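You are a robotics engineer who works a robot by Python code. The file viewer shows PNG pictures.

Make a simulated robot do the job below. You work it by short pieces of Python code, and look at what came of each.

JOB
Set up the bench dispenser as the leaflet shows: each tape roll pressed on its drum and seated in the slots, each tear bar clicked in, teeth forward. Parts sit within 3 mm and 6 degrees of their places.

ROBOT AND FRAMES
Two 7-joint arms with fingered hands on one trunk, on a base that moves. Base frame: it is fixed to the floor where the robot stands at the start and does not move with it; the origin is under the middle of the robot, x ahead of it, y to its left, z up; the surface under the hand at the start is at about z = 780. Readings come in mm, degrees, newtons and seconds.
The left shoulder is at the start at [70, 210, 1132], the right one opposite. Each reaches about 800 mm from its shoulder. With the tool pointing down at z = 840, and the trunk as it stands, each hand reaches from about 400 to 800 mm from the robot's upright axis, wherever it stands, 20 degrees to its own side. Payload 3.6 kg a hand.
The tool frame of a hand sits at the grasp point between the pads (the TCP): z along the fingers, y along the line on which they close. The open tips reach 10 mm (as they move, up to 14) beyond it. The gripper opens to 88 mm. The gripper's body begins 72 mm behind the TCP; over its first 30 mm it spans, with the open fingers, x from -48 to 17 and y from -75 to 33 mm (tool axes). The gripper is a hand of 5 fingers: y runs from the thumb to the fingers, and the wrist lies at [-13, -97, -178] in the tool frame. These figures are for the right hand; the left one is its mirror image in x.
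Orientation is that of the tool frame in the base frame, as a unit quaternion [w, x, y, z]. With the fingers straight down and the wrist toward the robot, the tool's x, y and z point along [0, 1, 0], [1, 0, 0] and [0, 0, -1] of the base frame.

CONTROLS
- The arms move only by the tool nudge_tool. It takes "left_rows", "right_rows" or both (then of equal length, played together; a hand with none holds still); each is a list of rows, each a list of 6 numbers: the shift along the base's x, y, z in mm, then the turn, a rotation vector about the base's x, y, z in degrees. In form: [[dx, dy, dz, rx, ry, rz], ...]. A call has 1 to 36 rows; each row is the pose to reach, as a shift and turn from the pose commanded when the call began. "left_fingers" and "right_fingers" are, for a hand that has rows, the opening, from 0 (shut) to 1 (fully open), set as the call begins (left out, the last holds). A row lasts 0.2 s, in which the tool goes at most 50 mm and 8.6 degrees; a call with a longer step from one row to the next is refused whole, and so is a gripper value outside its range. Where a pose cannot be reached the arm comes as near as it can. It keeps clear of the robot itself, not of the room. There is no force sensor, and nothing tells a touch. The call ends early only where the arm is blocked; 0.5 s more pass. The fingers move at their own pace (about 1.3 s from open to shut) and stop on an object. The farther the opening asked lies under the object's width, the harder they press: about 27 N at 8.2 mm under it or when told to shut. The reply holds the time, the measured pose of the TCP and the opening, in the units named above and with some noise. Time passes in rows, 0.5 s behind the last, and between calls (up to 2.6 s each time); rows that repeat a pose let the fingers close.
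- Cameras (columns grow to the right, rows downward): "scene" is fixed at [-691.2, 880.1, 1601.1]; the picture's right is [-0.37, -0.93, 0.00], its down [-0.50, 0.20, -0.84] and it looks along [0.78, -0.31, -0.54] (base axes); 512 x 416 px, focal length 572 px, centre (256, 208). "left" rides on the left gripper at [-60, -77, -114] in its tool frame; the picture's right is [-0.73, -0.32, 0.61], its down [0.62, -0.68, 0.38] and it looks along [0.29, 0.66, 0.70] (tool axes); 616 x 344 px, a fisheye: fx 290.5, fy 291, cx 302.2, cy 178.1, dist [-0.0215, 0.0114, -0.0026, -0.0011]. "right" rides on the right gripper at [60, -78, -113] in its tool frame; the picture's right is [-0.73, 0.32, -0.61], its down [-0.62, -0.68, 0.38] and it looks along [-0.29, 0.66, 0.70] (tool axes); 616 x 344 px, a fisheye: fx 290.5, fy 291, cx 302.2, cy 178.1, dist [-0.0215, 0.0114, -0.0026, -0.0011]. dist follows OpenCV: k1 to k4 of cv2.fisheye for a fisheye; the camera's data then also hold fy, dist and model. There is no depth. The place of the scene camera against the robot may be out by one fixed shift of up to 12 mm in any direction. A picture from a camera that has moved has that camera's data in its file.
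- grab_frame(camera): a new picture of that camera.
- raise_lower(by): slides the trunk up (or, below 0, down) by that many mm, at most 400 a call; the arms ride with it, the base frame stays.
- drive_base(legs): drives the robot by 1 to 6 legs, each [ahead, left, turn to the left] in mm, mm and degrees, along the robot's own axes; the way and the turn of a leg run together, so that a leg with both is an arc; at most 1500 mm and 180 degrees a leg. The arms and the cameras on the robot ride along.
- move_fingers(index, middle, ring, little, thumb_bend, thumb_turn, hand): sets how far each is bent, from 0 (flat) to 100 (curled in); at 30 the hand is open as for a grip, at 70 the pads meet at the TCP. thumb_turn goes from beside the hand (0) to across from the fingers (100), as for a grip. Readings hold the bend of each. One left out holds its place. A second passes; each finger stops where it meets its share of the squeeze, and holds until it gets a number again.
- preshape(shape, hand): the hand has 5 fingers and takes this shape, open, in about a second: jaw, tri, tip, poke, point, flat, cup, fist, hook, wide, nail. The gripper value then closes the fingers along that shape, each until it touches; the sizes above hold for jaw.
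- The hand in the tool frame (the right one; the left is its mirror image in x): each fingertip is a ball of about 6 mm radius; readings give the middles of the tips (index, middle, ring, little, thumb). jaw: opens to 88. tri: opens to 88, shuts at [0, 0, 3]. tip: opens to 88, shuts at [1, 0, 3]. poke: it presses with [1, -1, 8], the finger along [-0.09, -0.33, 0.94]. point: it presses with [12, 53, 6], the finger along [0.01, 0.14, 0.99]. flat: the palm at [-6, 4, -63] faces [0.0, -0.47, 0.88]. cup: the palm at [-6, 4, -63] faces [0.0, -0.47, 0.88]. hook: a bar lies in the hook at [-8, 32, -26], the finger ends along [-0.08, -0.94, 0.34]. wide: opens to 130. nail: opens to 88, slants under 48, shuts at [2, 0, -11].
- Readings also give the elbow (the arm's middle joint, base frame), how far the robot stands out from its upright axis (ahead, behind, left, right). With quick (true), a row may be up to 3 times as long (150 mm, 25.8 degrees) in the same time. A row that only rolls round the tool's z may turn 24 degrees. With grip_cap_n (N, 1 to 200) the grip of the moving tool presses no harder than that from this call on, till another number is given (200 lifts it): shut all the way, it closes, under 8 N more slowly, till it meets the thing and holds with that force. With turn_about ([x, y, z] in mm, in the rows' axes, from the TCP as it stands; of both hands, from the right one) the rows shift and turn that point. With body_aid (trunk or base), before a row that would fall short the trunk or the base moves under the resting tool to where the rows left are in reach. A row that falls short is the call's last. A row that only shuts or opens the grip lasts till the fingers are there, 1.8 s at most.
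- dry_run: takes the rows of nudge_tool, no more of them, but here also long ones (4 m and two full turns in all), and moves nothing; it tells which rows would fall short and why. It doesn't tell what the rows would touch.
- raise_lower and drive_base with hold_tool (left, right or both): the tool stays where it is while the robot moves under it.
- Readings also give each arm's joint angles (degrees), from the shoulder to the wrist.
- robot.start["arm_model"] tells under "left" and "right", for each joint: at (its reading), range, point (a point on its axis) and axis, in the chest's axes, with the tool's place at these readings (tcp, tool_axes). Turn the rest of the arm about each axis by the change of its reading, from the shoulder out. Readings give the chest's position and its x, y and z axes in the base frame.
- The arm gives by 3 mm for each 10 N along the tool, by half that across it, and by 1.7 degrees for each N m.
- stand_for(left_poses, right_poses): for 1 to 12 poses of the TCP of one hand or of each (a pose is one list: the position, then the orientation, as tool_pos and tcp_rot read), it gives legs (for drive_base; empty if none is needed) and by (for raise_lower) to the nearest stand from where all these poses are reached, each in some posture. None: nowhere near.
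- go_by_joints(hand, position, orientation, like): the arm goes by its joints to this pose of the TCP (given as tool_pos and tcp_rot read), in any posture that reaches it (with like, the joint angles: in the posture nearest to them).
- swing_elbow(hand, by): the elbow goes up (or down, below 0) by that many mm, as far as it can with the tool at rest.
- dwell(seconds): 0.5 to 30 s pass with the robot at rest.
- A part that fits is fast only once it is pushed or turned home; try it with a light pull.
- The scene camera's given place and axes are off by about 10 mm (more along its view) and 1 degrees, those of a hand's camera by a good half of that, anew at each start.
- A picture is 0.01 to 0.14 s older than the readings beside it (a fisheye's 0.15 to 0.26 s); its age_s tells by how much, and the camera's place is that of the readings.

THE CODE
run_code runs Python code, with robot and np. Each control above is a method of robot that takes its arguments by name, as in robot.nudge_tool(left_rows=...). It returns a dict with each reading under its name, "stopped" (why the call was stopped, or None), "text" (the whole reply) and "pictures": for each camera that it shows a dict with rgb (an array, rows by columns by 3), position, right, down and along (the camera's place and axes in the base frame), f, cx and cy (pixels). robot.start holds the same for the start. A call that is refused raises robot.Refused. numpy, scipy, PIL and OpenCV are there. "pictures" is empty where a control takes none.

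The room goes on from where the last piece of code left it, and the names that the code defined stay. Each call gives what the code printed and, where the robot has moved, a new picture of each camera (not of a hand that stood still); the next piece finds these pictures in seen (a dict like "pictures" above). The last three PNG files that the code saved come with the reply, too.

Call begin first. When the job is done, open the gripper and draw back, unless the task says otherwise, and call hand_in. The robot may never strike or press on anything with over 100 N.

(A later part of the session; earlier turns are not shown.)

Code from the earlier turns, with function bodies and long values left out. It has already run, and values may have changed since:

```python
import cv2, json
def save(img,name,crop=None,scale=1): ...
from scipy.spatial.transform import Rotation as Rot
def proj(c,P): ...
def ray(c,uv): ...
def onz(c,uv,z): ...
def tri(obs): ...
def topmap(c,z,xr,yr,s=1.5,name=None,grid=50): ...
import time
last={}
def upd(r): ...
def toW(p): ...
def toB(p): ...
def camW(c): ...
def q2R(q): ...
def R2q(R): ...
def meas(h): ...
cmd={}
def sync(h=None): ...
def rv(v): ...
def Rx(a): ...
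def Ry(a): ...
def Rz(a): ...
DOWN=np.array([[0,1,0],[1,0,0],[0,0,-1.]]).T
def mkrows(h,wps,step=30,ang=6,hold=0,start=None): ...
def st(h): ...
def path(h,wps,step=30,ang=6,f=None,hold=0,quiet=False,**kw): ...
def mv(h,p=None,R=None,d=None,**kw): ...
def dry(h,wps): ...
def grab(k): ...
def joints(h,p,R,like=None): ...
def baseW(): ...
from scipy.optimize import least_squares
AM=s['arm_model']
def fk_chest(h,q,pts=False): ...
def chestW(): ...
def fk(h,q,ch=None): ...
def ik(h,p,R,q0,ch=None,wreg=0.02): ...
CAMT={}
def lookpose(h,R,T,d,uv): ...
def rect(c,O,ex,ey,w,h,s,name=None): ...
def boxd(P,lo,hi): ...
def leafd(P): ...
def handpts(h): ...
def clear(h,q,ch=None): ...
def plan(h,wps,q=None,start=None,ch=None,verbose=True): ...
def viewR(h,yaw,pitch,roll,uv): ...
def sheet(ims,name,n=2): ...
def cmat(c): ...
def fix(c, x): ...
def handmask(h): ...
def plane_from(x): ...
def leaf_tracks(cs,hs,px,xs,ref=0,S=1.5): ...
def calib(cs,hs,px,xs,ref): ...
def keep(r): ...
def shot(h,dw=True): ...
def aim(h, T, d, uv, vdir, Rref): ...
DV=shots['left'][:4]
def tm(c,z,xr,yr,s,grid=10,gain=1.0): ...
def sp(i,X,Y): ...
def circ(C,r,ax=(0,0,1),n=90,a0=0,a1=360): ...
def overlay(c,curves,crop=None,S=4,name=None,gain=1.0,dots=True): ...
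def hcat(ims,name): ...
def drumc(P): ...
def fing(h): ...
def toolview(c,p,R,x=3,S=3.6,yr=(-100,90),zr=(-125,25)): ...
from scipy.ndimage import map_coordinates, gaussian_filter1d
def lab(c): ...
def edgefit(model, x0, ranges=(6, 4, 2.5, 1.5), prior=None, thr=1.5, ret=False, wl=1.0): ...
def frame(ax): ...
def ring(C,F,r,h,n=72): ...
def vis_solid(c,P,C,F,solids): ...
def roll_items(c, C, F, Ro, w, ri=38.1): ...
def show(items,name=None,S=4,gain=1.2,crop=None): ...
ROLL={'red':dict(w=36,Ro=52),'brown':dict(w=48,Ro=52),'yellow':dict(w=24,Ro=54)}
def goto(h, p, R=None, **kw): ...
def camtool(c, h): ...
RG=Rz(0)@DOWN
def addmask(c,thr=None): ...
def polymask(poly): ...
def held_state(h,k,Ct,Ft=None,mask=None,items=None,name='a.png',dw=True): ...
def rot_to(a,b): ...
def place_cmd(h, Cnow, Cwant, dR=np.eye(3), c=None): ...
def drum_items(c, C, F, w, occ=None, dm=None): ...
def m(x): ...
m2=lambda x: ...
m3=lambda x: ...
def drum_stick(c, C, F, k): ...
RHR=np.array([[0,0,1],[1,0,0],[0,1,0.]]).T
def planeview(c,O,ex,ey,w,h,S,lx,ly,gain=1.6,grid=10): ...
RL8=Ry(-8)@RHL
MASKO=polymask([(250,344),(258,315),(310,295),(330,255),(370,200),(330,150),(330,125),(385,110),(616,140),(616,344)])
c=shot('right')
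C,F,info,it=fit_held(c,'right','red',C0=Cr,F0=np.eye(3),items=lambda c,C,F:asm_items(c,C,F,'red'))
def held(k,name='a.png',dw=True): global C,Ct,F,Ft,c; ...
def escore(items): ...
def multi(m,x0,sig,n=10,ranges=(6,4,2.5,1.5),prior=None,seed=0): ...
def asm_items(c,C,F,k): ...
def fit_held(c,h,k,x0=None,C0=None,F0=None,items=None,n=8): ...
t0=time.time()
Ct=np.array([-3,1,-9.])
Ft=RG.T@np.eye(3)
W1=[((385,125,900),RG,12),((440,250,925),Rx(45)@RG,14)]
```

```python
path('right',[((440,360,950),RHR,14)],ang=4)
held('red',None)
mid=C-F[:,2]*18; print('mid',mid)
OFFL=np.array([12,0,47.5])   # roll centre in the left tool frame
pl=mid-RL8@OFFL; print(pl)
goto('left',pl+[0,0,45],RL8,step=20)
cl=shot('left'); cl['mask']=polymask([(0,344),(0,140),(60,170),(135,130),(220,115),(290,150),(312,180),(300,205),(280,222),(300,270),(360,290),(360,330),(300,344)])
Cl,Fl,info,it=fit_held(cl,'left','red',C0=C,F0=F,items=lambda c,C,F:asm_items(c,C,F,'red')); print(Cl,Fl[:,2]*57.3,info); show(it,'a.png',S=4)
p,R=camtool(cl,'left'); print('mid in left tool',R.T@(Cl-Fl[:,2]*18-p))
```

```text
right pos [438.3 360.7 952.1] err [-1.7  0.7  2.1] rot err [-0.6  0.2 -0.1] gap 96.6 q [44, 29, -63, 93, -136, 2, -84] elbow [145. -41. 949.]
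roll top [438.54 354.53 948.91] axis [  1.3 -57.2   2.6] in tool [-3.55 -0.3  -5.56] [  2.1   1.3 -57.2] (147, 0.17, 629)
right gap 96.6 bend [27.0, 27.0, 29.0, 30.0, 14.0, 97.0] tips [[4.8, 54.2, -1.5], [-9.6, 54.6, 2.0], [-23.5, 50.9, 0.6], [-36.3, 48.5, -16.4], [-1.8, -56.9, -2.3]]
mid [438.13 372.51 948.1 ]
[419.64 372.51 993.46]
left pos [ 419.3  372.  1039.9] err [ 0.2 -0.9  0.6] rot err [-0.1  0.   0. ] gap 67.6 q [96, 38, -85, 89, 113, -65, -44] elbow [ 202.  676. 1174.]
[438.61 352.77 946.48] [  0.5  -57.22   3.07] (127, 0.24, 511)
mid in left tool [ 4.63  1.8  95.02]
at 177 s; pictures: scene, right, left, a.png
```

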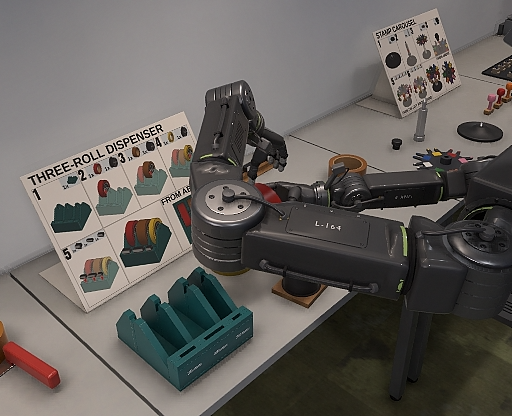

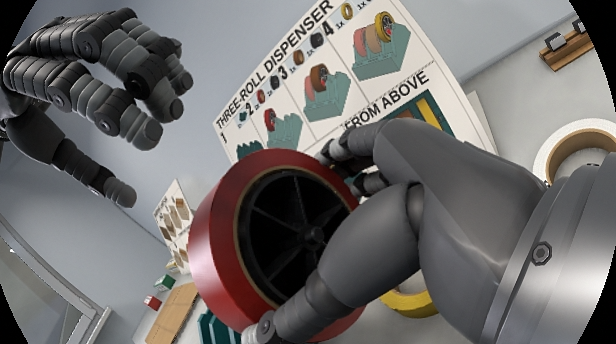

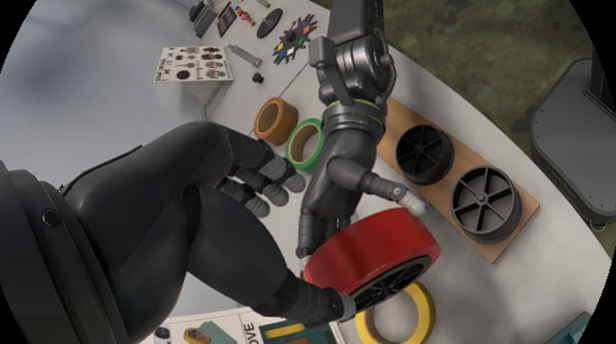

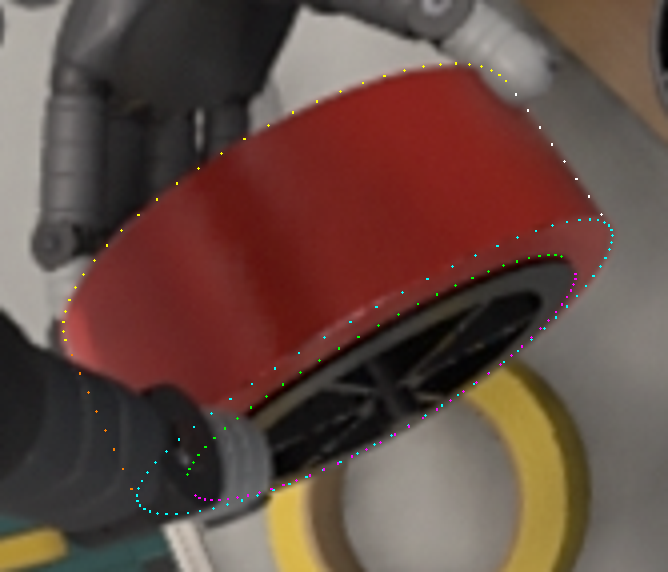

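```python
dR=rot_to(Fl[:,2]+F[:,2],(0,-1,0))
p1,R1_=place_cmd('right',mid,mid,dR,c); mv('right',p1,R1_,ang=1.5)
pL_,RL_=camtool(cl,'left'); midl=Cl-Fl[:,2]*18
d=(midl-RL_@np.array([12,0,47.]))-pL_; print(d)
path('left',[(cmd['left'][0]+[d[0],d[1],-15],None,10),(cmd['left'][0]+d,None,8)])
held('red',None)
def tipsW(h):
    p,R=meas(h); return p+np.array(last[h+'_fingertips'])@R.T
def rel(P,C,F): 
    q=(P-C)@F; return np.c_[np.hypot(q[:,0],q[:,1]),q[:,2]]
print(rel(tipsW('left'),C,F))
cl=shot('left',False); cl['mask']=polymask([(0,344),(0,140),(60,170),(135,130),(220,115),(290,150),(312,180),(300,205),(280,222),(300,270),(360,290),(360,330),(300,344)])
Cl,Fl,info,it=fit_held(cl,'left','red',C0=C+[0,-1.5,-2],F0=F,items=lambda c,C,F:asm_items(c,C,F,'red')); print(Cl,Fl[:,2]*57.3,info)
p,R=camtool(cl,'left'); print('mid in left tool',R.T@(Cl-Fl[:,2]*18-p))
hcat([show(it,S=3.5),overlay(c,[tipsW('left')],crop=(120,60,330,260),S=3.5,gain=1.4)],'a.png')
```

```text
right pos [438.6 360.3 951.6] err [-1.2  0.6  2.2] rot err [-0.7  0.1  0.3] gap 97.2 q [42, 28, -62, 92, -136, 0, -84] elbow [143. -38. 944.]
[ -0.53  -1.88 -48.58]
left pos [417.7 371.2 991.4] err [-0.9  0.1  0.7] rot err [-0.1  0.   0. ] gap 67.6 q [92, 39, -88, 90, 111, -60, -46] elbow [ 199.  677. 1151.]
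roll top [438.82 353.47 947.32] axis [  0.5 -57.3  -0.3] in tool [-3.31 -0.28 -5.59] [  1.9   1.1 -57.3] (115, 0.22, 452)
right gap 97.2 bend [27.0, 27.0, 30.0, 30.0, 14.0, 97.0] tips [[4.8, 54.2, -1.5], [-8.1, 54.7, 1.7], [-23.5, 50.9, 0.6], [-36.3, 48.5, -16.4], [0.0, -57.0, -1.9]]
[[ 47.21  20.46]
 [ 43.43  20.35]
 [ 47.85  20.21]
 [ 61.08  20.72]
 [ 45.31 -58.01]]
[437.01 353.63 947.01] [  0.38 -57.3    0.18] (93, 0.24, 365)
mid in left tool [11.8   0.83 47.04]
at 181 s; pictures: scene, left, a.png
```

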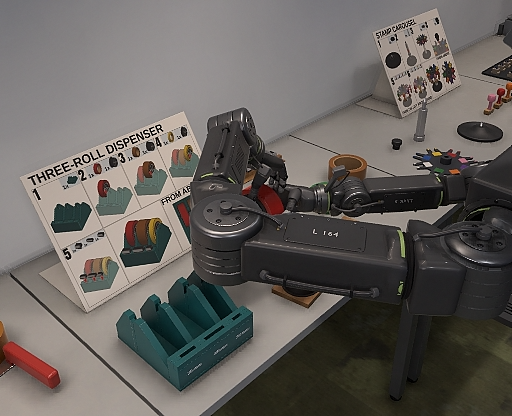

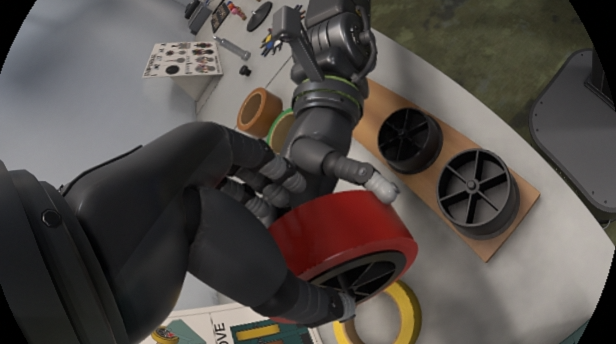

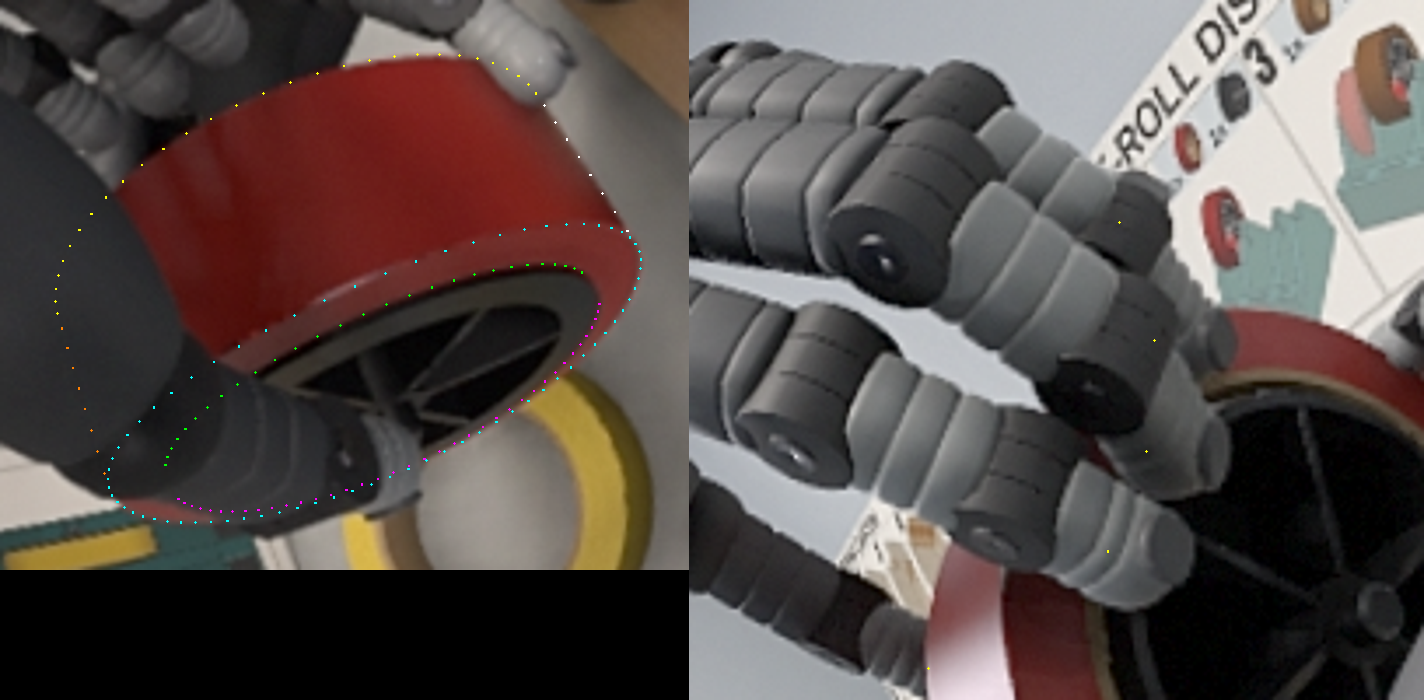

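```python
mv('left',d=(0,-0.5,0),f=0.0,hold=4,grip_cap_n=25); fing('left')
held('red',None,dw=True)
print(rel(tipsW('left'),C,F))
cl=shot('left',False)
hcat([overlay(cl,[tipsW('left')],crop=(200,130,430,344),S=3.2,gain=1.5),overlay(c,[tipsW('left')],crop=(120,60,330,260),S=3.5,gain=1.4)],'a.png')
```

```text
left pos [419.  369.4 990.1] err [ 0.4 -1.2 -0.6] rot err [-0.3  0.2 -0.1] gap 22.3 q [92, 38, -88, 90, 111, -60, -46] elbow [ 203.  675. 1153.]
left gap 22.3 bend [59.0, 58.0, 59.0, 65.0, 55.0, 100.0] tips [[-4.9, 17.9, 4.1], [9.5, 19.1, 4.1], [23.5, 18.5, 0.1], [35.7, 13.0, -9.8], [0.1, -24.3, 2.7]]
roll top [438.82 353.2  946.69] axis [  0.9 -57.2   2.6] in tool [-3.43 -0.3  -5.41] [  4.8   1.5 -57.1] (121, 0.21, 464)
right gap 97.2 bend [28.0, 27.0, 29.0, 30.0, 14.0, 97.0] tips [[4.8, 54.2, -1.5], [-9.5, 54.1, 1.7], [-23.5, 50.9, 0.6], [-36.3, 48.5, -16.4], [0.0, -57.0, -1.9]]
[[ 45.59   3.1 ]
 [ 41.76   4.63]
 [ 46.56   4.51]
 [ 59.83  -0.33]
 [ 46.37 -38.89]]
at 184 s; pictures: scene, left, a.png
```

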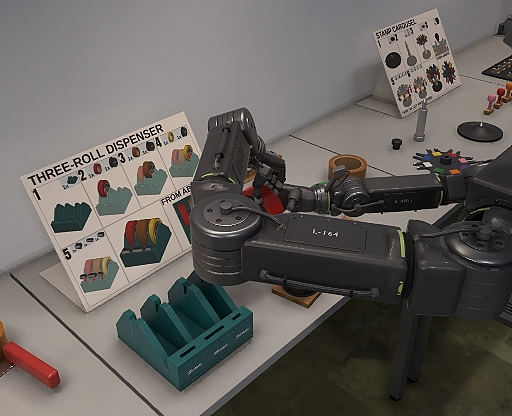

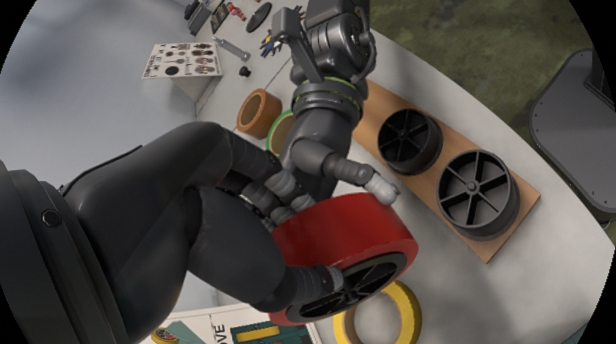

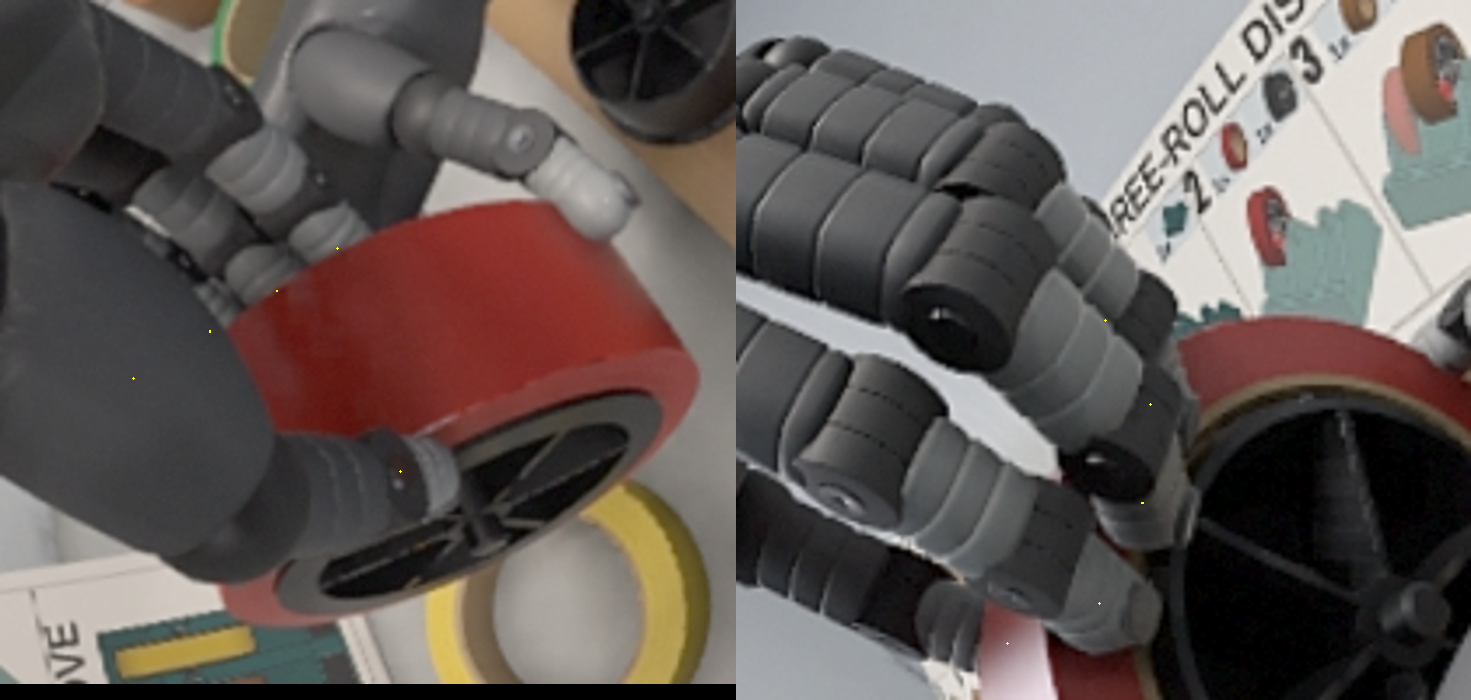

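```python
mv('right',d=(0,0,0),f=1.0,hold=3,quiet=True)
mv('right',d=(0,-60,0),step=12); fing('left')
MASKL=polymask([(0,344),(0,140),(60,170),(135,130),(220,115),(290,160),(315,195),(312,208),(275,228),(288,262),(335,262),(348,275),(342,296),(300,303),(262,315),(240,344)])
def heldL(k,C0,F0,name='a.png',useR=False,rmask=None):
    global cl,Cl,Fl,CtL,FtL
    cl=shot('left'); cl['mask']=MASKL; p,R=camtool(cl,'left')
    if C0 is None: C0=p+R@CtL; F0=R@FtL
    Cl,Fl,info,it=fit_held(cl,'left',k,C0=C0,F0=F0,items=lambda c,C,F:asm_items(c,C,F,k))
    CtL=R.T@(Cl-p); FtL=R.T@Fl; w=ROLL[k]['w']
    print('L: mid',Cl-Fl[:,2]*w/2,'axis',np.round(Fl[:,2]*57.3,1),'mid in tool',CtL-FtL[:,2]*w/2,np.round(FtL[:,2]*57.3,1),info)
    im=show(it,S=3.5)
    if name: im.save(name)
    return im
im1=heldL('red',C,F,None)
c=shot('right',False); c['mask']=MASKO
C,F,info,it=fit_held(c,'right','red',C0=Cl,F0=Fl,items=lambda c,C,F:asm_items(c,C,F,'red')); print('R: mid',C-F[:,2]*18,F[:,2]*57.3,info)
hcat([im1,show(it,S=4,gain=1.5)],'a.png')
```

```text
right pos [437.8 299.2 951.9] err [-2.  -0.6  2.5] rot err [-0.5  0.2  0.2] gap 129.8 q [47, 40, -69, 95, -132, -8, -79] elbow [135. -84. 978.]
left gap 21.5 bend [59.0, 58.0, 59.0, 65.0, 55.0, 100.0] tips [[-5.2, 18.1, 2.8], [8.8, 19.3, 3.7], [23.5, 18.5, 0.1], [35.7, 13.0, -9.8], [0.0, -23.7, 3.2]]
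L: mid [437.42 371.42 944.14] axis [  0.5 -57.2   2.9] mid in tool [10.69 -0.67 48.28] [ 1.  57.2 -2.8] (136, 0.23, 591)
R: mid [438.2  371.68 947.04] [  0.84 -57.24   2.53] (213, 0.23, 843)
at 188 s; pictures: scene, right, a.png
```

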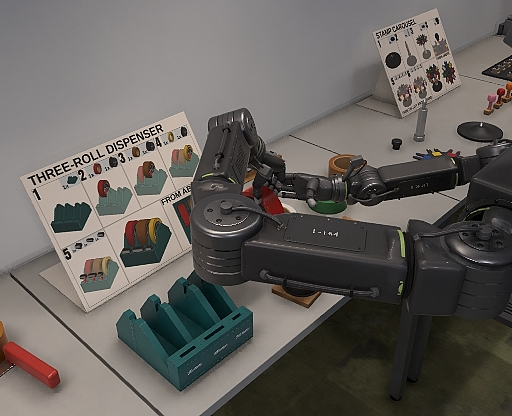

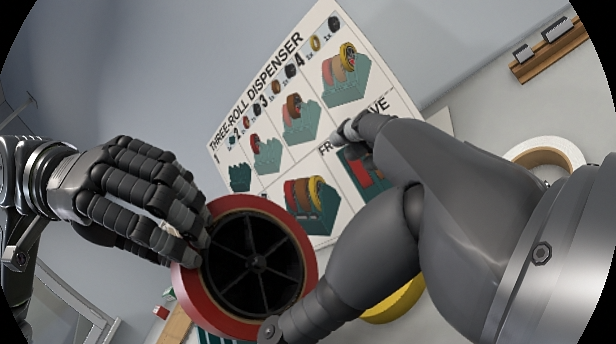

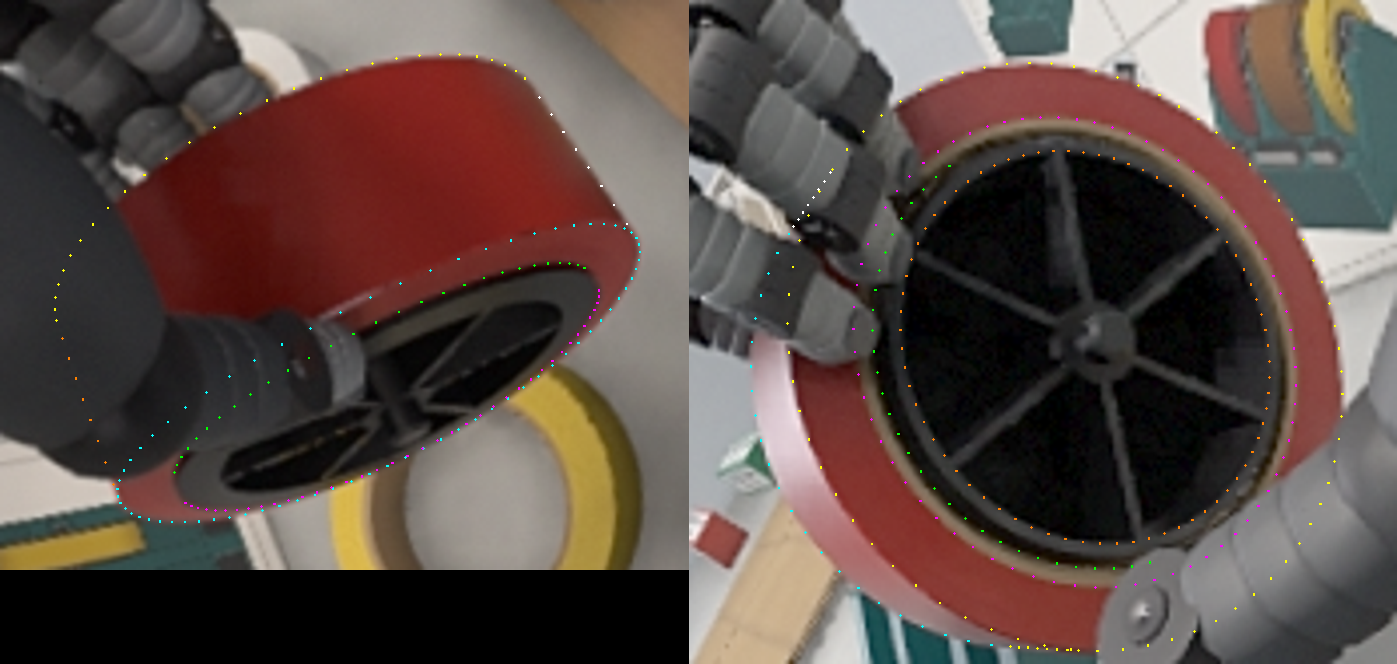

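```python
DP=dict(t=13.25,cl=6.0,xa=23.5,xv=8.5,xs=4.4,zv=-5.5,zb=-23.,xf0=-96.,xf1=-123.,zf=-30.,zs=-55.,xb=62.,zk=-40.,sx0=-113.,sx1=-106.,sl=-3.,zbot=-90.)
def dgeom(d):
    ws=[36,48,24]; W=sum(ws)+3*d['cl']+4*d['t']; y=W/2; walls=[];bays=[]
    for i in range(4):
        walls.append((y-d['t'],y)); y-=d['t']
        if i<3: b=ws[i]+d['cl']; bays.append(y-b/2); y-=b
    return W,walls,bays
def dsegs(d):
    W,walls,bays=dgeom(d); S=[]
    prof=[(d['xf0'],d['zs']),(-d['xa'],0),(-d['xv'],0),(-d['xs'],d['zv']),None,(d['xs'],d['zv']),(d['xv'],0),(d['xa'],0),(d['xb'],d['zk']),(d['xb'],d['zbot']+12)]
    ns=[12,4,2,0,0,2,4,8,4]
    for y0,y1 in walls:
        for y in(y0,y1):
            for a,b,n in zip(prof[:-1],prof[1:],ns):
                if a and b: S.append(((a[0],y,a[1]),(b[0],y,b[1]),n))
        for x in(-d['xa'],-d['xv'],d['xv'],d['xa']): S.append(((x,y0,0),(x,y1,0),4))
    for x in(d['xf0'],d['xf1']): S.append(((x,-W/2,d['zf']),(x,W/2,d['zf']),30))
    for y in(-W/2,W/2):
        S.append(((d['xf0'],y,d['zf']),(d['xf1'],y,d['zf']),6)); S.append(((d['xf1'],y,d['zf']),(d['xf1'],y,d['zbot']),8))
    for yb,w in zip(bays,(36,48,24)):
        h=(w+d['sl'])/2
        for x in(d['sx0'],d['sx1']): S.append(((x,yb-h,d['zf']),(x,yb+h,d['zf']),8))
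        for y in(yb-h,yb+h): S.append(((d['sx0'],y,d['zf']),(d['sx1'],y,d['zf']),2))
    P=[];T=[]
    for a,b,n in S:
        a=np.array(a,float);b=np.array(b,float); f=(np.arange(n)+1)/(n+1)
        P.append(a+f[:,None]*(b-a)); T.append(np.tile((b-a)/np.linalg.norm(b-a),(n,1)))
    return np.vstack(P),np.vstack(T)
def dinside(Q,d,e=0.15):
    W,walls,bays=dgeom(d); x,y,z=Q[...,0],Q[...,1],Q[...,2]
    top=np.interp(x,[d['xf0'],-d['xa'],-d['xv'],-d['xs'],d['xs'],d['xv'],d['xa'],d['xb']],[d['zs'],0,0,d['zv'],d['zv'],0,0,d['zk']])
    inw=np.zeros(x.shape,bool)
    for y0,y1 in walls: inw|=(y>y0+e)&(y<y1-e)
    return (inw&(x>d['xf0']-1)&(x<d['xb']-e)&(z<top-e))|((np.abs(y)<W/2-e)&(x>d['xf1']+e)&(x<d['xf0']-e)&(z<d['zf']-e))
SS=np.r_[np.arange(0.7,12,0.8),np.arange(12,170,2.5)]
def dvis(c,P,O,Rm,d,occ=()):
    dd=c['position']-P; dd/=np.linalg.norm(dd,axis=1,keepdims=True); Q=P[:,None]+dd[:,None]*SS[None,:,None]
    ok=~dinside((Q-O)@Rm,d).any(1)
    for C_,F_,r,h0,h1 in occ:
        q=(Q-C_)@F_; ok&=~((np.hypot(q[...,0],q[...,1])<r)&(q[...,2]>h0)&(q[...,2]<h1)).any(1)
    return ok
def disp_items(c,O,Rm,d=None,occ=(),vis=None,PT=None):
    d=d or DP; P,T=PT or dsegs(d); P=O+P@Rm.T; T=T@Rm.T
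    return [(c,P,T,vis if vis is not None else dvis(c,P,O,Rm,d,occ))]
O0=np.array([439.3,613.3,875.3])
keys=['t','cl','xa','xv','xf0','xf1','zf','zs','xb','zk','sx0','sx1','sl']
def dmodel(x,V):
    d=dict(DP); d.update(dict(zip(keys,x[4:4+len(keys)]))); e=x[4+len(keys):].reshape(-1,6); PT=dsegs(d); out=[]
    for i,cc in enumerate(DV):
        out+=disp_items(cc,x[:3]+e[i,:3],rv(e[i,3:])@Rz(x[3]),d,vis=None if V is None else V[i],PT=PT)
    return out
x=np.r_[O0,-0.6,[DP[k] for k in keys],np.zeros(24)]
for it_ in range(2):
    V=[v for _,_,_,v in dmodel(x,None)]
    x,info=edgefit(lambda x:dmodel(x,V),x,ranges=(5,3,2,1.5) if it_==0 else (2,1.5),thr=1.0,prior=lambda x:(x[4+len(keys):].reshape(-1,6)/np.array([1.5,1.5,1.5,.2,.2,.2])).ravel()*0.5)
    print(info,x[:4],dict(zip(keys,x[4:].round(2))));print(x[4+len(keys):].reshape(-1,6))
its=dmodel(x,None)
hcat([show(its[0:1],S=2.6),show(its[2:3],S=2.6)],'a.png'); hcat([show(its[1:2],S=2.6),show(its[3:4],S=2.6)],'b.png'); xd=x
```

```text
(1837, 0.23) [439.88 612.72 874.31  -0.52] {'t': np.float64(13.59), 'cl': np.float64(5.82), 'xa': np.float64(23.97), 'xv': np.float64(8.21), 'xf0': np.float64(-96.6), 'xf1': np.float64(-123.82), 'zf': np.float64(-27.79), 'zs': np.float64(-53.87), 'xb': np.float64(60.69), 'zk': np.float64(-53.03), 'sx0': np.float64(-114.0), 'sx1': np.float64(-106.18), 'sl': np.float64(-3.19)}
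[[-0.21  1.99  0.02  0.25 -0.01  0.03]
 [-0.74 -0.64 -1.07  0.1   0.01 -0.09]
 [ 0.17 -0.77  0.66  0.16  0.01 -0.02]
 [ 0.93  0.68  0.07 -0.   -0.31  0.08]]
(1811, 0.24) [439.9  612.69 874.28  -0.53] {'t': np.float64(13.59), 'cl': np.float64(5.83), 'xa': np.float64(23.98), 'xv': np.float64(8.22), 'xf0': np.float64(-96.61), 'xf1': np.float64(-123.83), 'zf': np.float64(-27.79), 'zs': np.float64(-53.89), 'xb': np.float64(60.72), 'zk': np.float64(-53.15), 'sx0': np.float64(-114.01), 'sx1': np.float64(-106.21), 'sl': np.float64(-3.19)}
[[-0.22  2.01  0.04  0.25 -0.    0.04]
 [-0.76 -0.62 -1.07  0.1   0.02 -0.09]
 [ 0.17 -0.76  0.71  0.16  0.   -0.03]
 [ 0.93  0.65  0.03  0.02 -0.26  0.07]]
at 188 s; pictures: a.png, b.png
```

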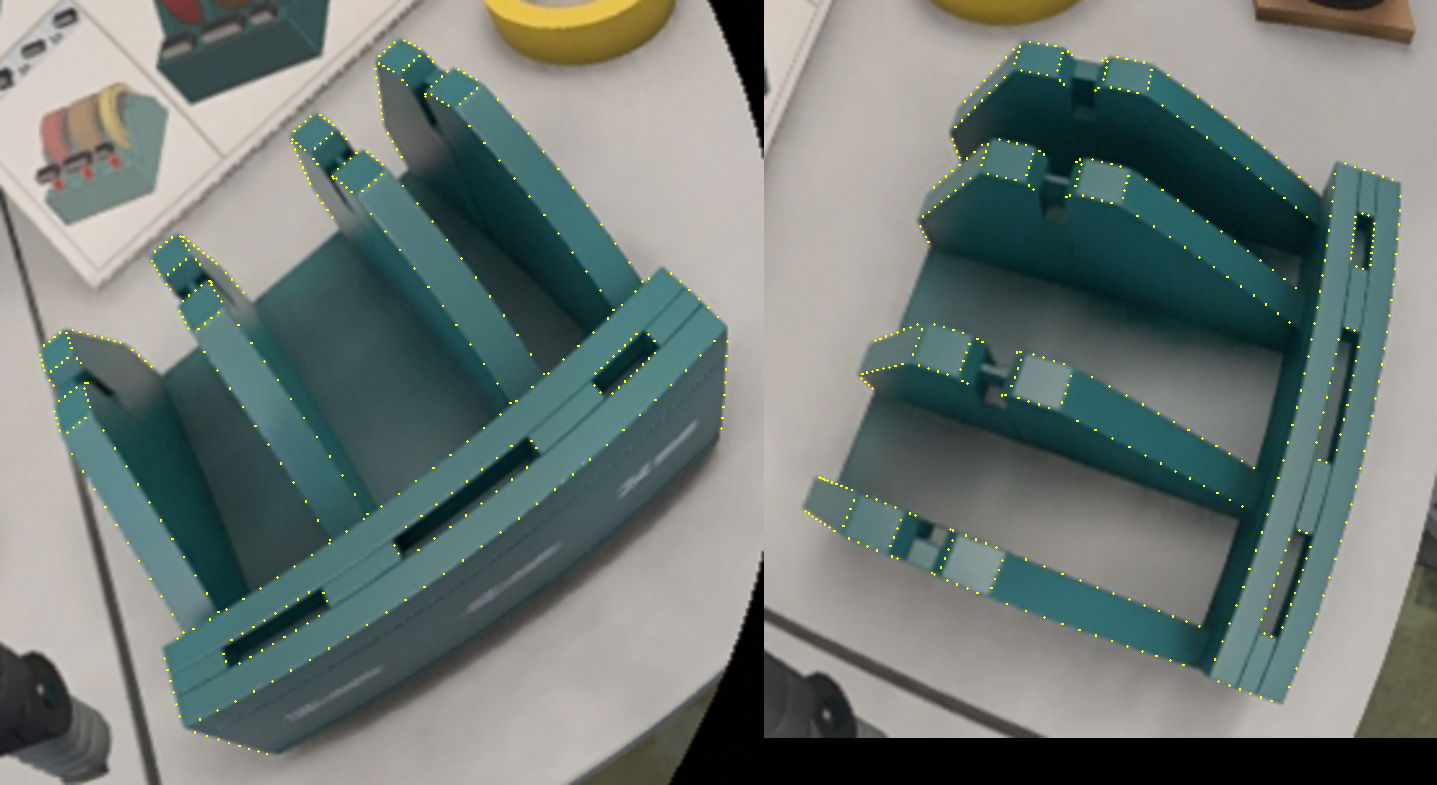

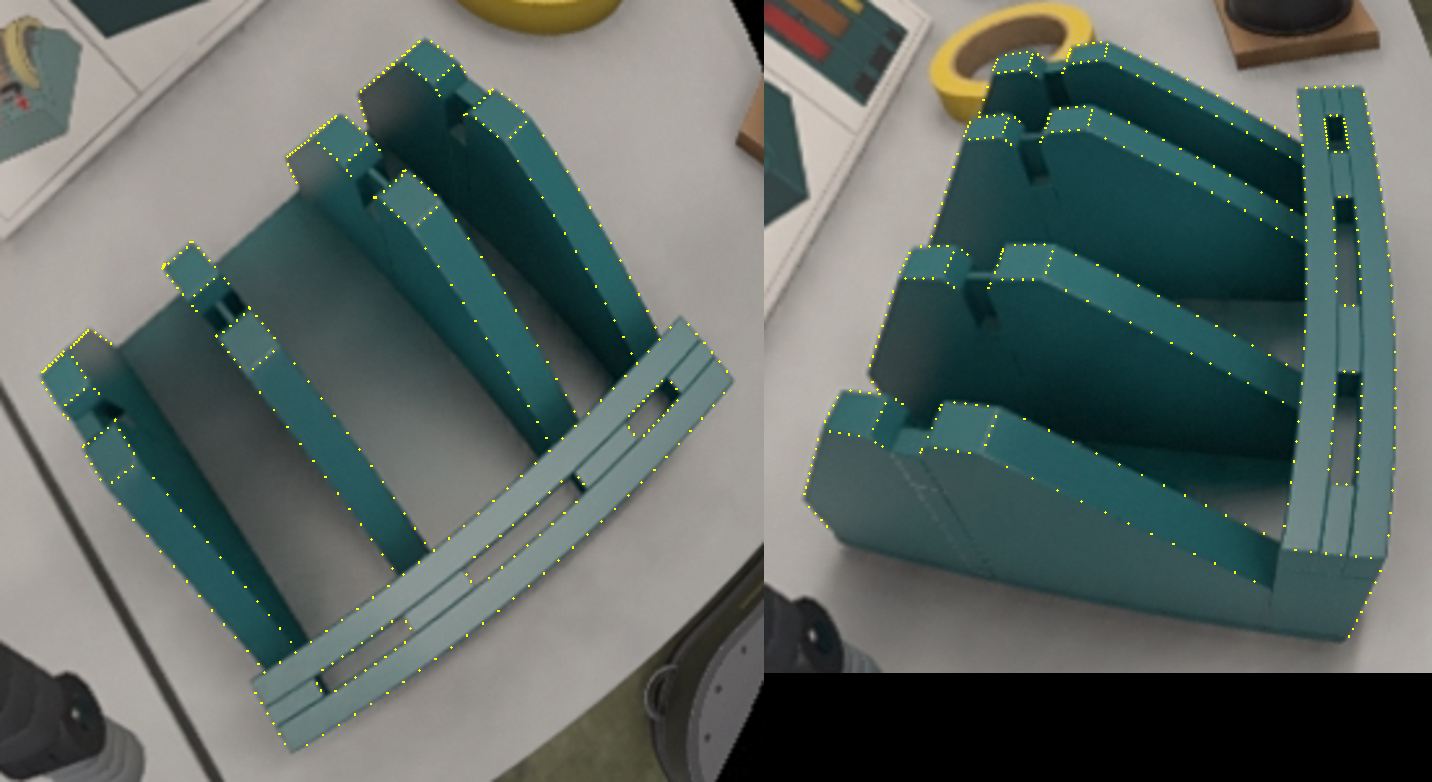

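```python
DP.update(dict(zip(keys,map(float,xd[4:4+len(keys)])))); DO=xd[:3].copy(); DRm=Rz(xd[3]); Wd,walls,bays=dgeom(DP); print(bays)
BAY={'red':bays[0],'brown':bays[1],'yellow':bays[2]}
def bayP(k,z,O=None,Rm=None): return (DO if O is None else O)+(DRm if Rm is None else Rm)@np.array([0,BAY[k],z])
mid=Cl-Fl[:,2]*18; dR=rot_to(Fl[:,2],-DRm[:,1])
pa,Ra=place_cmd('left',mid,(438,420,960),dR,cl); pb,_=place_cmd('left',mid,bayP('red',82),dR,cl); pc,_=place_cmd('left',mid,bayP('red',60),dR,cl)
path('left',[(pa,Ra,15),(pb,Ra,20),(pc,Ra,10)])
for vd,dd,uv in(((0.85,0.3,-0.4),260,(150,170)),((0.8,0.45,-0.4),260,(150,170)),((0.85,0.15,-0.45),260,(130,170))):
    w_=aim('right',bayP('red',10),dd,uv,vd,Rz(10)@Ry(-45)@DOWN); print(w_[0],w_[0]+w_[1]@CAMT['right']['position']); plan('right',[w_])
```

```text
[55.41764479935155, -5.999999999999986, -61.41764479935151]
left pos [421.5 665.  981. ] err [-0.1 -0.2  0.3] rot err [-0.   0.  -0.2] gap 21.5 q [101, 61, -104, 69, 130, -78, -90] elbow [ 115.  760. 1171.]
[356.94 556.64 951.09] [216.3  589.01 989.74]
[357. 557. 951.] q [  97.  -22. -116.   84. -158.   80.  -63.] err 55.9 {'disp': 17, 'drums': 37}
[375.65 542.11 945.81] [232.67 551.25 988.15]
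[376. 542. 946.] q [  30.  -12.  -42.   90. -163.   43. -171.] err 53.9 {'disp': 16, 'drums': 36}
[345.55 567.27 970.48] [ 213.37  628.04 1004.48]
[346. 567. 970.] q [ 100.  -22. -111.   84. -150.   80.  -69.] err 75.7 {'disp': 39, 'drums': 42}
at 193 s; pictures: scene, left
```

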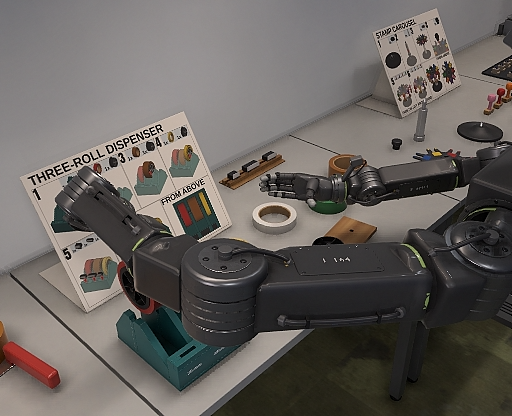

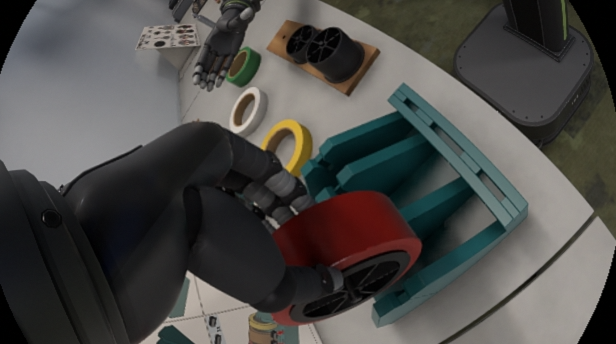

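```python
def fit_disp(c,O,Rm,occ=(),sig=1.0):
    PT=dsegs(DP); x=np.zeros(6)
    for rg in((6,4,2.5),(2,1.5)):
        V=disp_items(c,O+x[:3],rv(x[3:])@Rm,occ=occ,PT=PT)[0][3]
        m=lambda x: disp_items(c,O+x[:3],rv(x[3:])@Rm,vis=V,PT=PT)
        x,info=edgefit(m,x,ranges=rg,thr=1.0,prior=lambda x:x/np.array([5,5,5,.3,.3,1.])/sig)
    return O+x[:3],rv(x[3:])@Rm,info,m(x)
placed=[]
def occs(O,Rm): return [(bayP(k,-19.2,O,Rm),Rm@Rx(90),ROLL[k]['Ro']+1.5,-ROLL[k]['w']/2-2.5,ROLL[k]['w']/2+2.5) for k in placed]
def relfit(c,k,C0,F0,name=None,S=3):
    w=ROLL[k]['w']
    def items(c,C,F):
        return asm_items(c,C,F,k)
    it0=asm_items(c,C0,F0,k); V=[dvis(c,P,DO,DRm,DP,occs(DO,DRm)) for _,P,T,v in it0]
    def items(c,C,F):
        it=asm_items(c,C,F,k)
        if len(it)!=len(V) or any(len(a[1])!=len(b) for a,b in zip(it,V)): return it
        return [(a[0],a[1],a[2],a[3]&b) for a,b in zip(it,V)]
    C,F,info,it=fit_held(c,'left',k,C0=C0,F0=F0,items=items)
    O,Rm,info2,it2=fit_disp(c,DO,DRm,occ=[(C,F,ROLL[k]['Ro']+2,-w-3,3)]+occs(DO,DRm))
    mid=C-F[:,2]*w/2; r=Rm.T@(mid-O)-[0,BAY[k],0]; ax=Rm.T@F[:,2]*57.3
    print('rel to bay',r.round(2),'axis x,z (deg)',ax[[0,2]].round(2),'disp shift',(O-DO).round(1),np.degrees(Rot.from_matrix(Rm@DRm.T).as_rotvec()).round(2),info,info2)
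    im=show(it2+it,S=S,gain=1.5)
    if name: im.save(name)
    return dict(C=C,F=F,O=O,Rm=Rm,rel=r,ax=ax,mid=mid,im=im,c=c)
def relL(k,name='a.png',dw=True):
    global cl,CtL,FtL
    cl=shot('left',dw); cl['mask']=MASKL; p,R=camtool(cl,'left')
    o=relfit(cl,k,p+R@CtL,R@FtL,name); CtL=R.T@(o['C']-p); FtL=R.T@o['F']
    print('   mid in tool',CtL-FtL[:,2]*ROLL[k]['w']/2,np.round(FtL[:,2]*57.3,1)); return o
o=relL('red')
def armpts(h,q):
    p,R,J=fk(h,q); H=handpts(h); P=[p+H[:,:3]@R.T]; rad=[H[:,3]]
    for a,b in((J[1],J[3]),(J[3],J[5]),(J[5],J[6])): P.append(np.linspace(a,b,6)); rad.append(np.full(6,58))
    return np.vstack(P),np.concatenate(rad)
def findview(h,T,campos,wpos,q0,uv=(170,170),n=6,minc=35,others=None):
    rg=np.array(AM[h]['range']); oh='left' if h=='right' else 'right'; PO,rO=others or armpts(oh,last[oh+'_joint angles']); res=[]; rs=np.random.RandomState(0)
    def f(q):
        p,R,J=fk(h,q); cp=p+R@CAMT[h]['position']; u=proj(CAMT[h],R.T@(T-p)); P,r=armpts(h,q)
        dmin=(np.linalg.norm(P[:,None]-PO[None],axis=2)-r[:,None]-rO[None]).min()
        return np.r_[(cp-campos)*wpos,(u-uv)/np.array([6,8]),[max(0,minc-v)*2 for v in clear(h,q).values()],max(0,40-dmin)*2,(q-q0)*0.03]
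    for i in range(n):
        qi=np.clip(q0+rs.randn(7)*25*(i>0),rg[:,0]+8,rg[:,1]-8)
        o=least_squares(f,qi,bounds=(rg[:,0]+7,rg[:,1]-7),max_nfev=40); res.append((o.cost,o.x))
    cost,q=min(res,key=lambda a:a[0]); p,R,J=fk(h,q)
    print('cost',round(cost,1),'q',q.round(0),'tcp',p.round(0),'cam',(p+R@CAMT[h]['position']).round(0),'px',proj(CAMT[h],R.T@(T-p)).round(0),{k:int(v) for k,v in clear(h,q).items() if v<60})
    return p,R,q
pv,Rv,qv=findview('right',bayP('red',5),np.array([220,640,940.]),np.array([.2,.25,.2]),np.array(last['right_joint angles']))
```

```text
rel to bay [-0.38 -1.27 60.79] axis x,z (deg) [ 0.62 -0.42] disp shift [ 0.1 -0.7  0.2] [-0.22 -0.38  0.1 ] (135, 0.24, 588) (359, 0.24)
   mid in tool [ 9.92 -0.95 48.3 ] [ 1.7 57.2 -2.6]
cost 417.0 q [  96.  -16. -106.   84. -142.   74.  -70.] tcp [365. 541. 953.] cam [ 249.  566. 1044.] px [162. 148.] {'disp': 33}
at 194 s; pictures: scene, a.png
```

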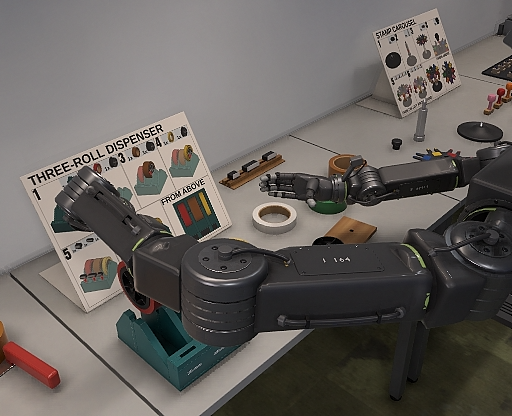

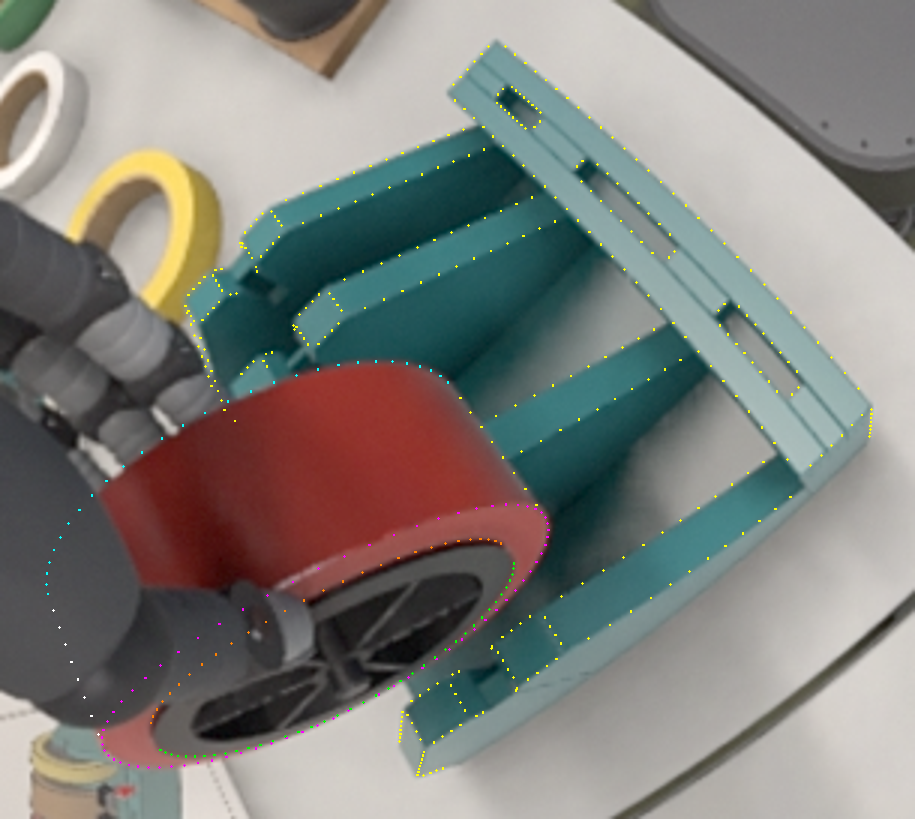

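```python
pv,Rv,qv=findview('right',bayP('red',15),np.array([260,520,1020.]),np.array([.2,.25,.2]),np.array([96,-10,-106,84,-142,70,-70.]))
wv=[((400,330,1000),Rz(30)@Ry(-25)@DOWN),(pv,Rv)]
plan('right',wv); dry('right',wv);
```

```text
cost 4.9 q [ 104.  -10. -117.   90. -152.   54.  -67.] tcp [390. 529. 960.] cam [ 259.  519. 1031.] px [167. 154.] {'disp': 35}
[ 400.  330. 1000.] q [  91.   32.  -95.  119. -151.   59. -103.] err 0.0 {}
[390. 529. 960.] q [  99.   -8. -112.   90. -154.   57.  -73.] err 0.0 {'disp': 35}
every row is in reach
right fingertips at the last pose, as now bent (base frame): [[167.0, 688.0, 1006.0], [179.0, 680.0, 1004.0], [189.0, 670.0, 1007.0], [195.0, 650.0, 1018.0], [91.0, 588.0, 941.0]]
at 194 s; pictures: scene
```

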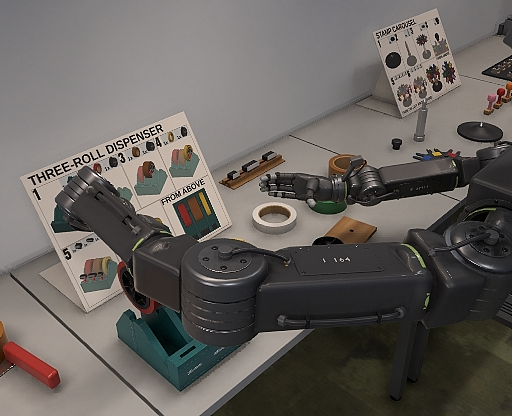

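```python
path('right',wv,step=25)
def relR(k,o,name='b.png',dw=True):
    cr=shot('right',dw); cr['mask']=MASKO.copy()
    # hide the left hand
    p,R=meas('left'); tp=np.array(last['left_fingertips'])
    for t in tp[:4]:
        for f_ in np.linspace(0,1,8):
            P=p+R@(t+f_*np.array([0,22,-45])); uv=proj(cr,P); rr=290*11/np.linalg.norm(P-cr['position'])
            cv2.circle(cr['mask'],(int(uv[0]),int(uv[1])),int(rr),1,-1)
    return relfit(cr,k,o['C'],o['F'],name,S=4)
o2=relR('red',o,'a.png')
o=relL('red',None,False)
```

```text
right pos [388.3 530.2 962.3] err [-1.5  1.2  2.5] rot err [-0.4 -0.3 -0.2] gap 129.8 q [80, -4, -92, 91, -164, 66, -95] elbow [ 243.  138. 1086.]
rel to bay [ 0.74  1.58 60.9 ] axis x,z (deg) [ 0.77 -0.07] disp shift [-0.3  0.3  0.4] [0.06 0.2  0.07] (220, 0.23, 937) (358, 0.24)
rel to bay [ 0.09 -0.59 60.6 ] axis x,z (deg) [ 0.45 -0.08] disp shift [-2.2  0.9  0.6] [-0.2  -0.24  0.07] (137, 0.22, 572) (362, 0.23)
   mid in tool [10.41 -1.04 48.32] [ 1.6 57.2 -2.9]
at 200 s; pictures: scene, right, a.png
```

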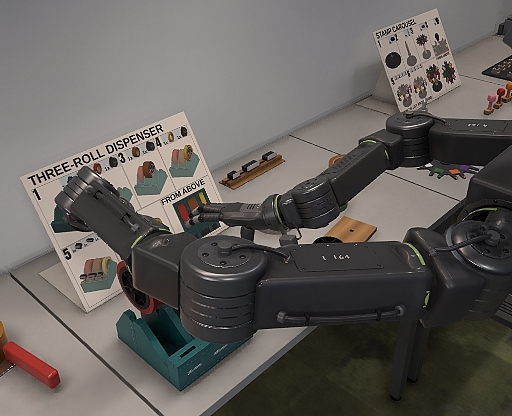

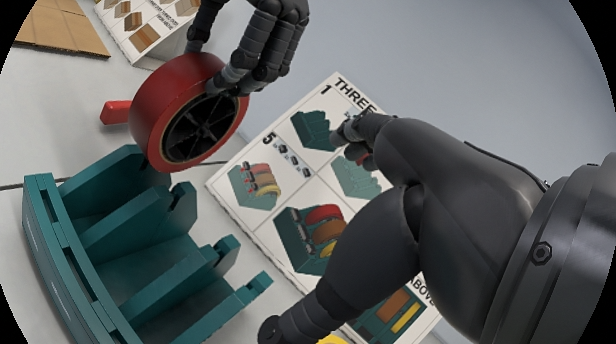

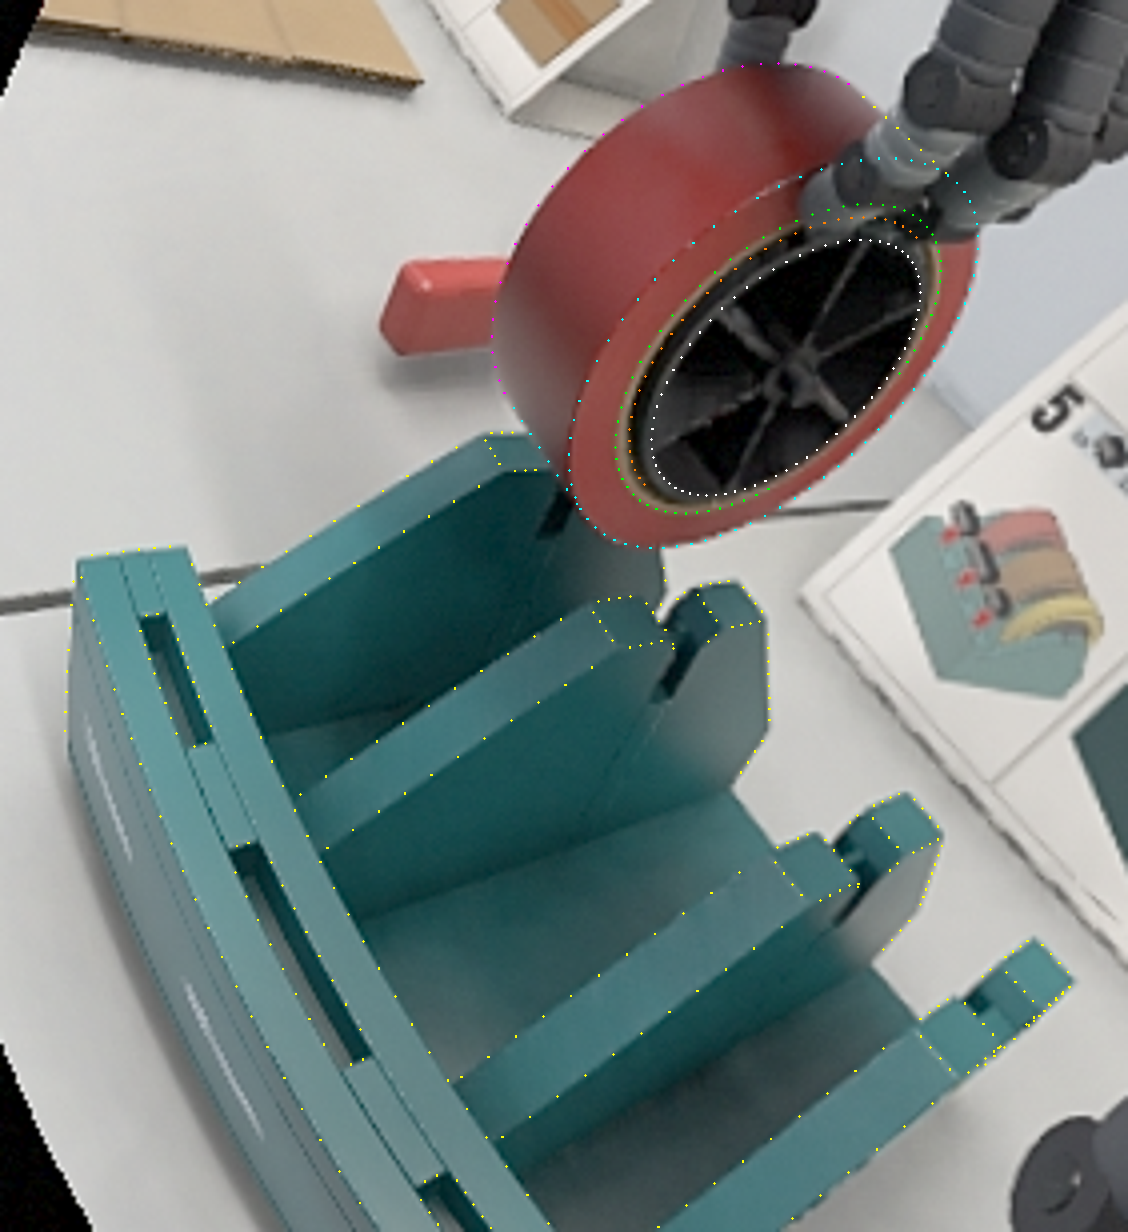

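```python
def comb(*os_):
    A=np.zeros((3,3));b=np.zeros(3)
    for o in os_:
        d=o['Rm'].T@(o['mid']-o['c']['position']); d/=np.linalg.norm(d); M=np.eye(3)-0.97*np.outer(d,d); A+=M; b+=M@o['rel']
    r=np.linalg.solve(A,b); ax=np.mean([o['ax'] for o in os_],0); print('  => rel',r.round(2),'axis',ax[[0,2]].round(2)); return r,ax
def both(k,name='a.png'):
    global o,o2
    o=relL(k,None); o2=relR(k,o,None,False)
    a,b=o['im'],o2['im']; b=b.resize((int(b.width*0.62),int(b.height*0.62))); a=a.resize((int(a.width*0.8),int(a.height*0.8)))
    if name: hcat([a,b],name)
    return comb(o,o2)
def steer(r,ax,z,step=4,gain=1.0,**kw):
    dR=rot_to(DRm@np.array([ax[0]*gain,-57.3,ax[2]*gain]),-DRm[:,1])
    p1,R1_=place_cmd('left',o['mid'],o['mid']+DRm@np.array([-r[0]*gain,-r[1]*gain,0]),dR,o['c'])
    return path('left',[(p1,R1_),(p1+[0,0,z-r[2]],R1_)],step=step,**kw)
r,ax=comb(o,o2)
steer(r,ax,44)
r,ax=both('red')
```

```text
=> rel [-0.74  0.12 61.8 ] axis [ 0.61 -0.07]
left pos [422.6 664.7 963. ] err [ 0.3 -0.6  0.1] rot err [ 0.   0.2 -0. ] gap 21.8 q [101, 60, -106, 69, 132, -76, -92] elbow [ 117.  764. 1168.]
rel to bay [ 0.38 -0.57 43.24] axis x,z (deg) [0.76 0.27] disp shift [-0.9  0.6  0.1] [-0.2  -0.35  0.  ] (139, 0.24, 571) (354, 0.24)
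   mid in tool [10.11 -1.12 48.12] [ 2.4 57.2 -3.1]
rel to bay [ 0.81  1.14 43.23] axis x,z (deg) [1.14 0.2 ] disp shift [-0.4  0.3  0.3] [0.07 0.16 0.06] (196, 0.24, 794) (346, 0.24)
  => rel [-0.28 -0.   44.08] axis [0.95 0.23]
at 202 s; pictures: scene, left, a.png
```

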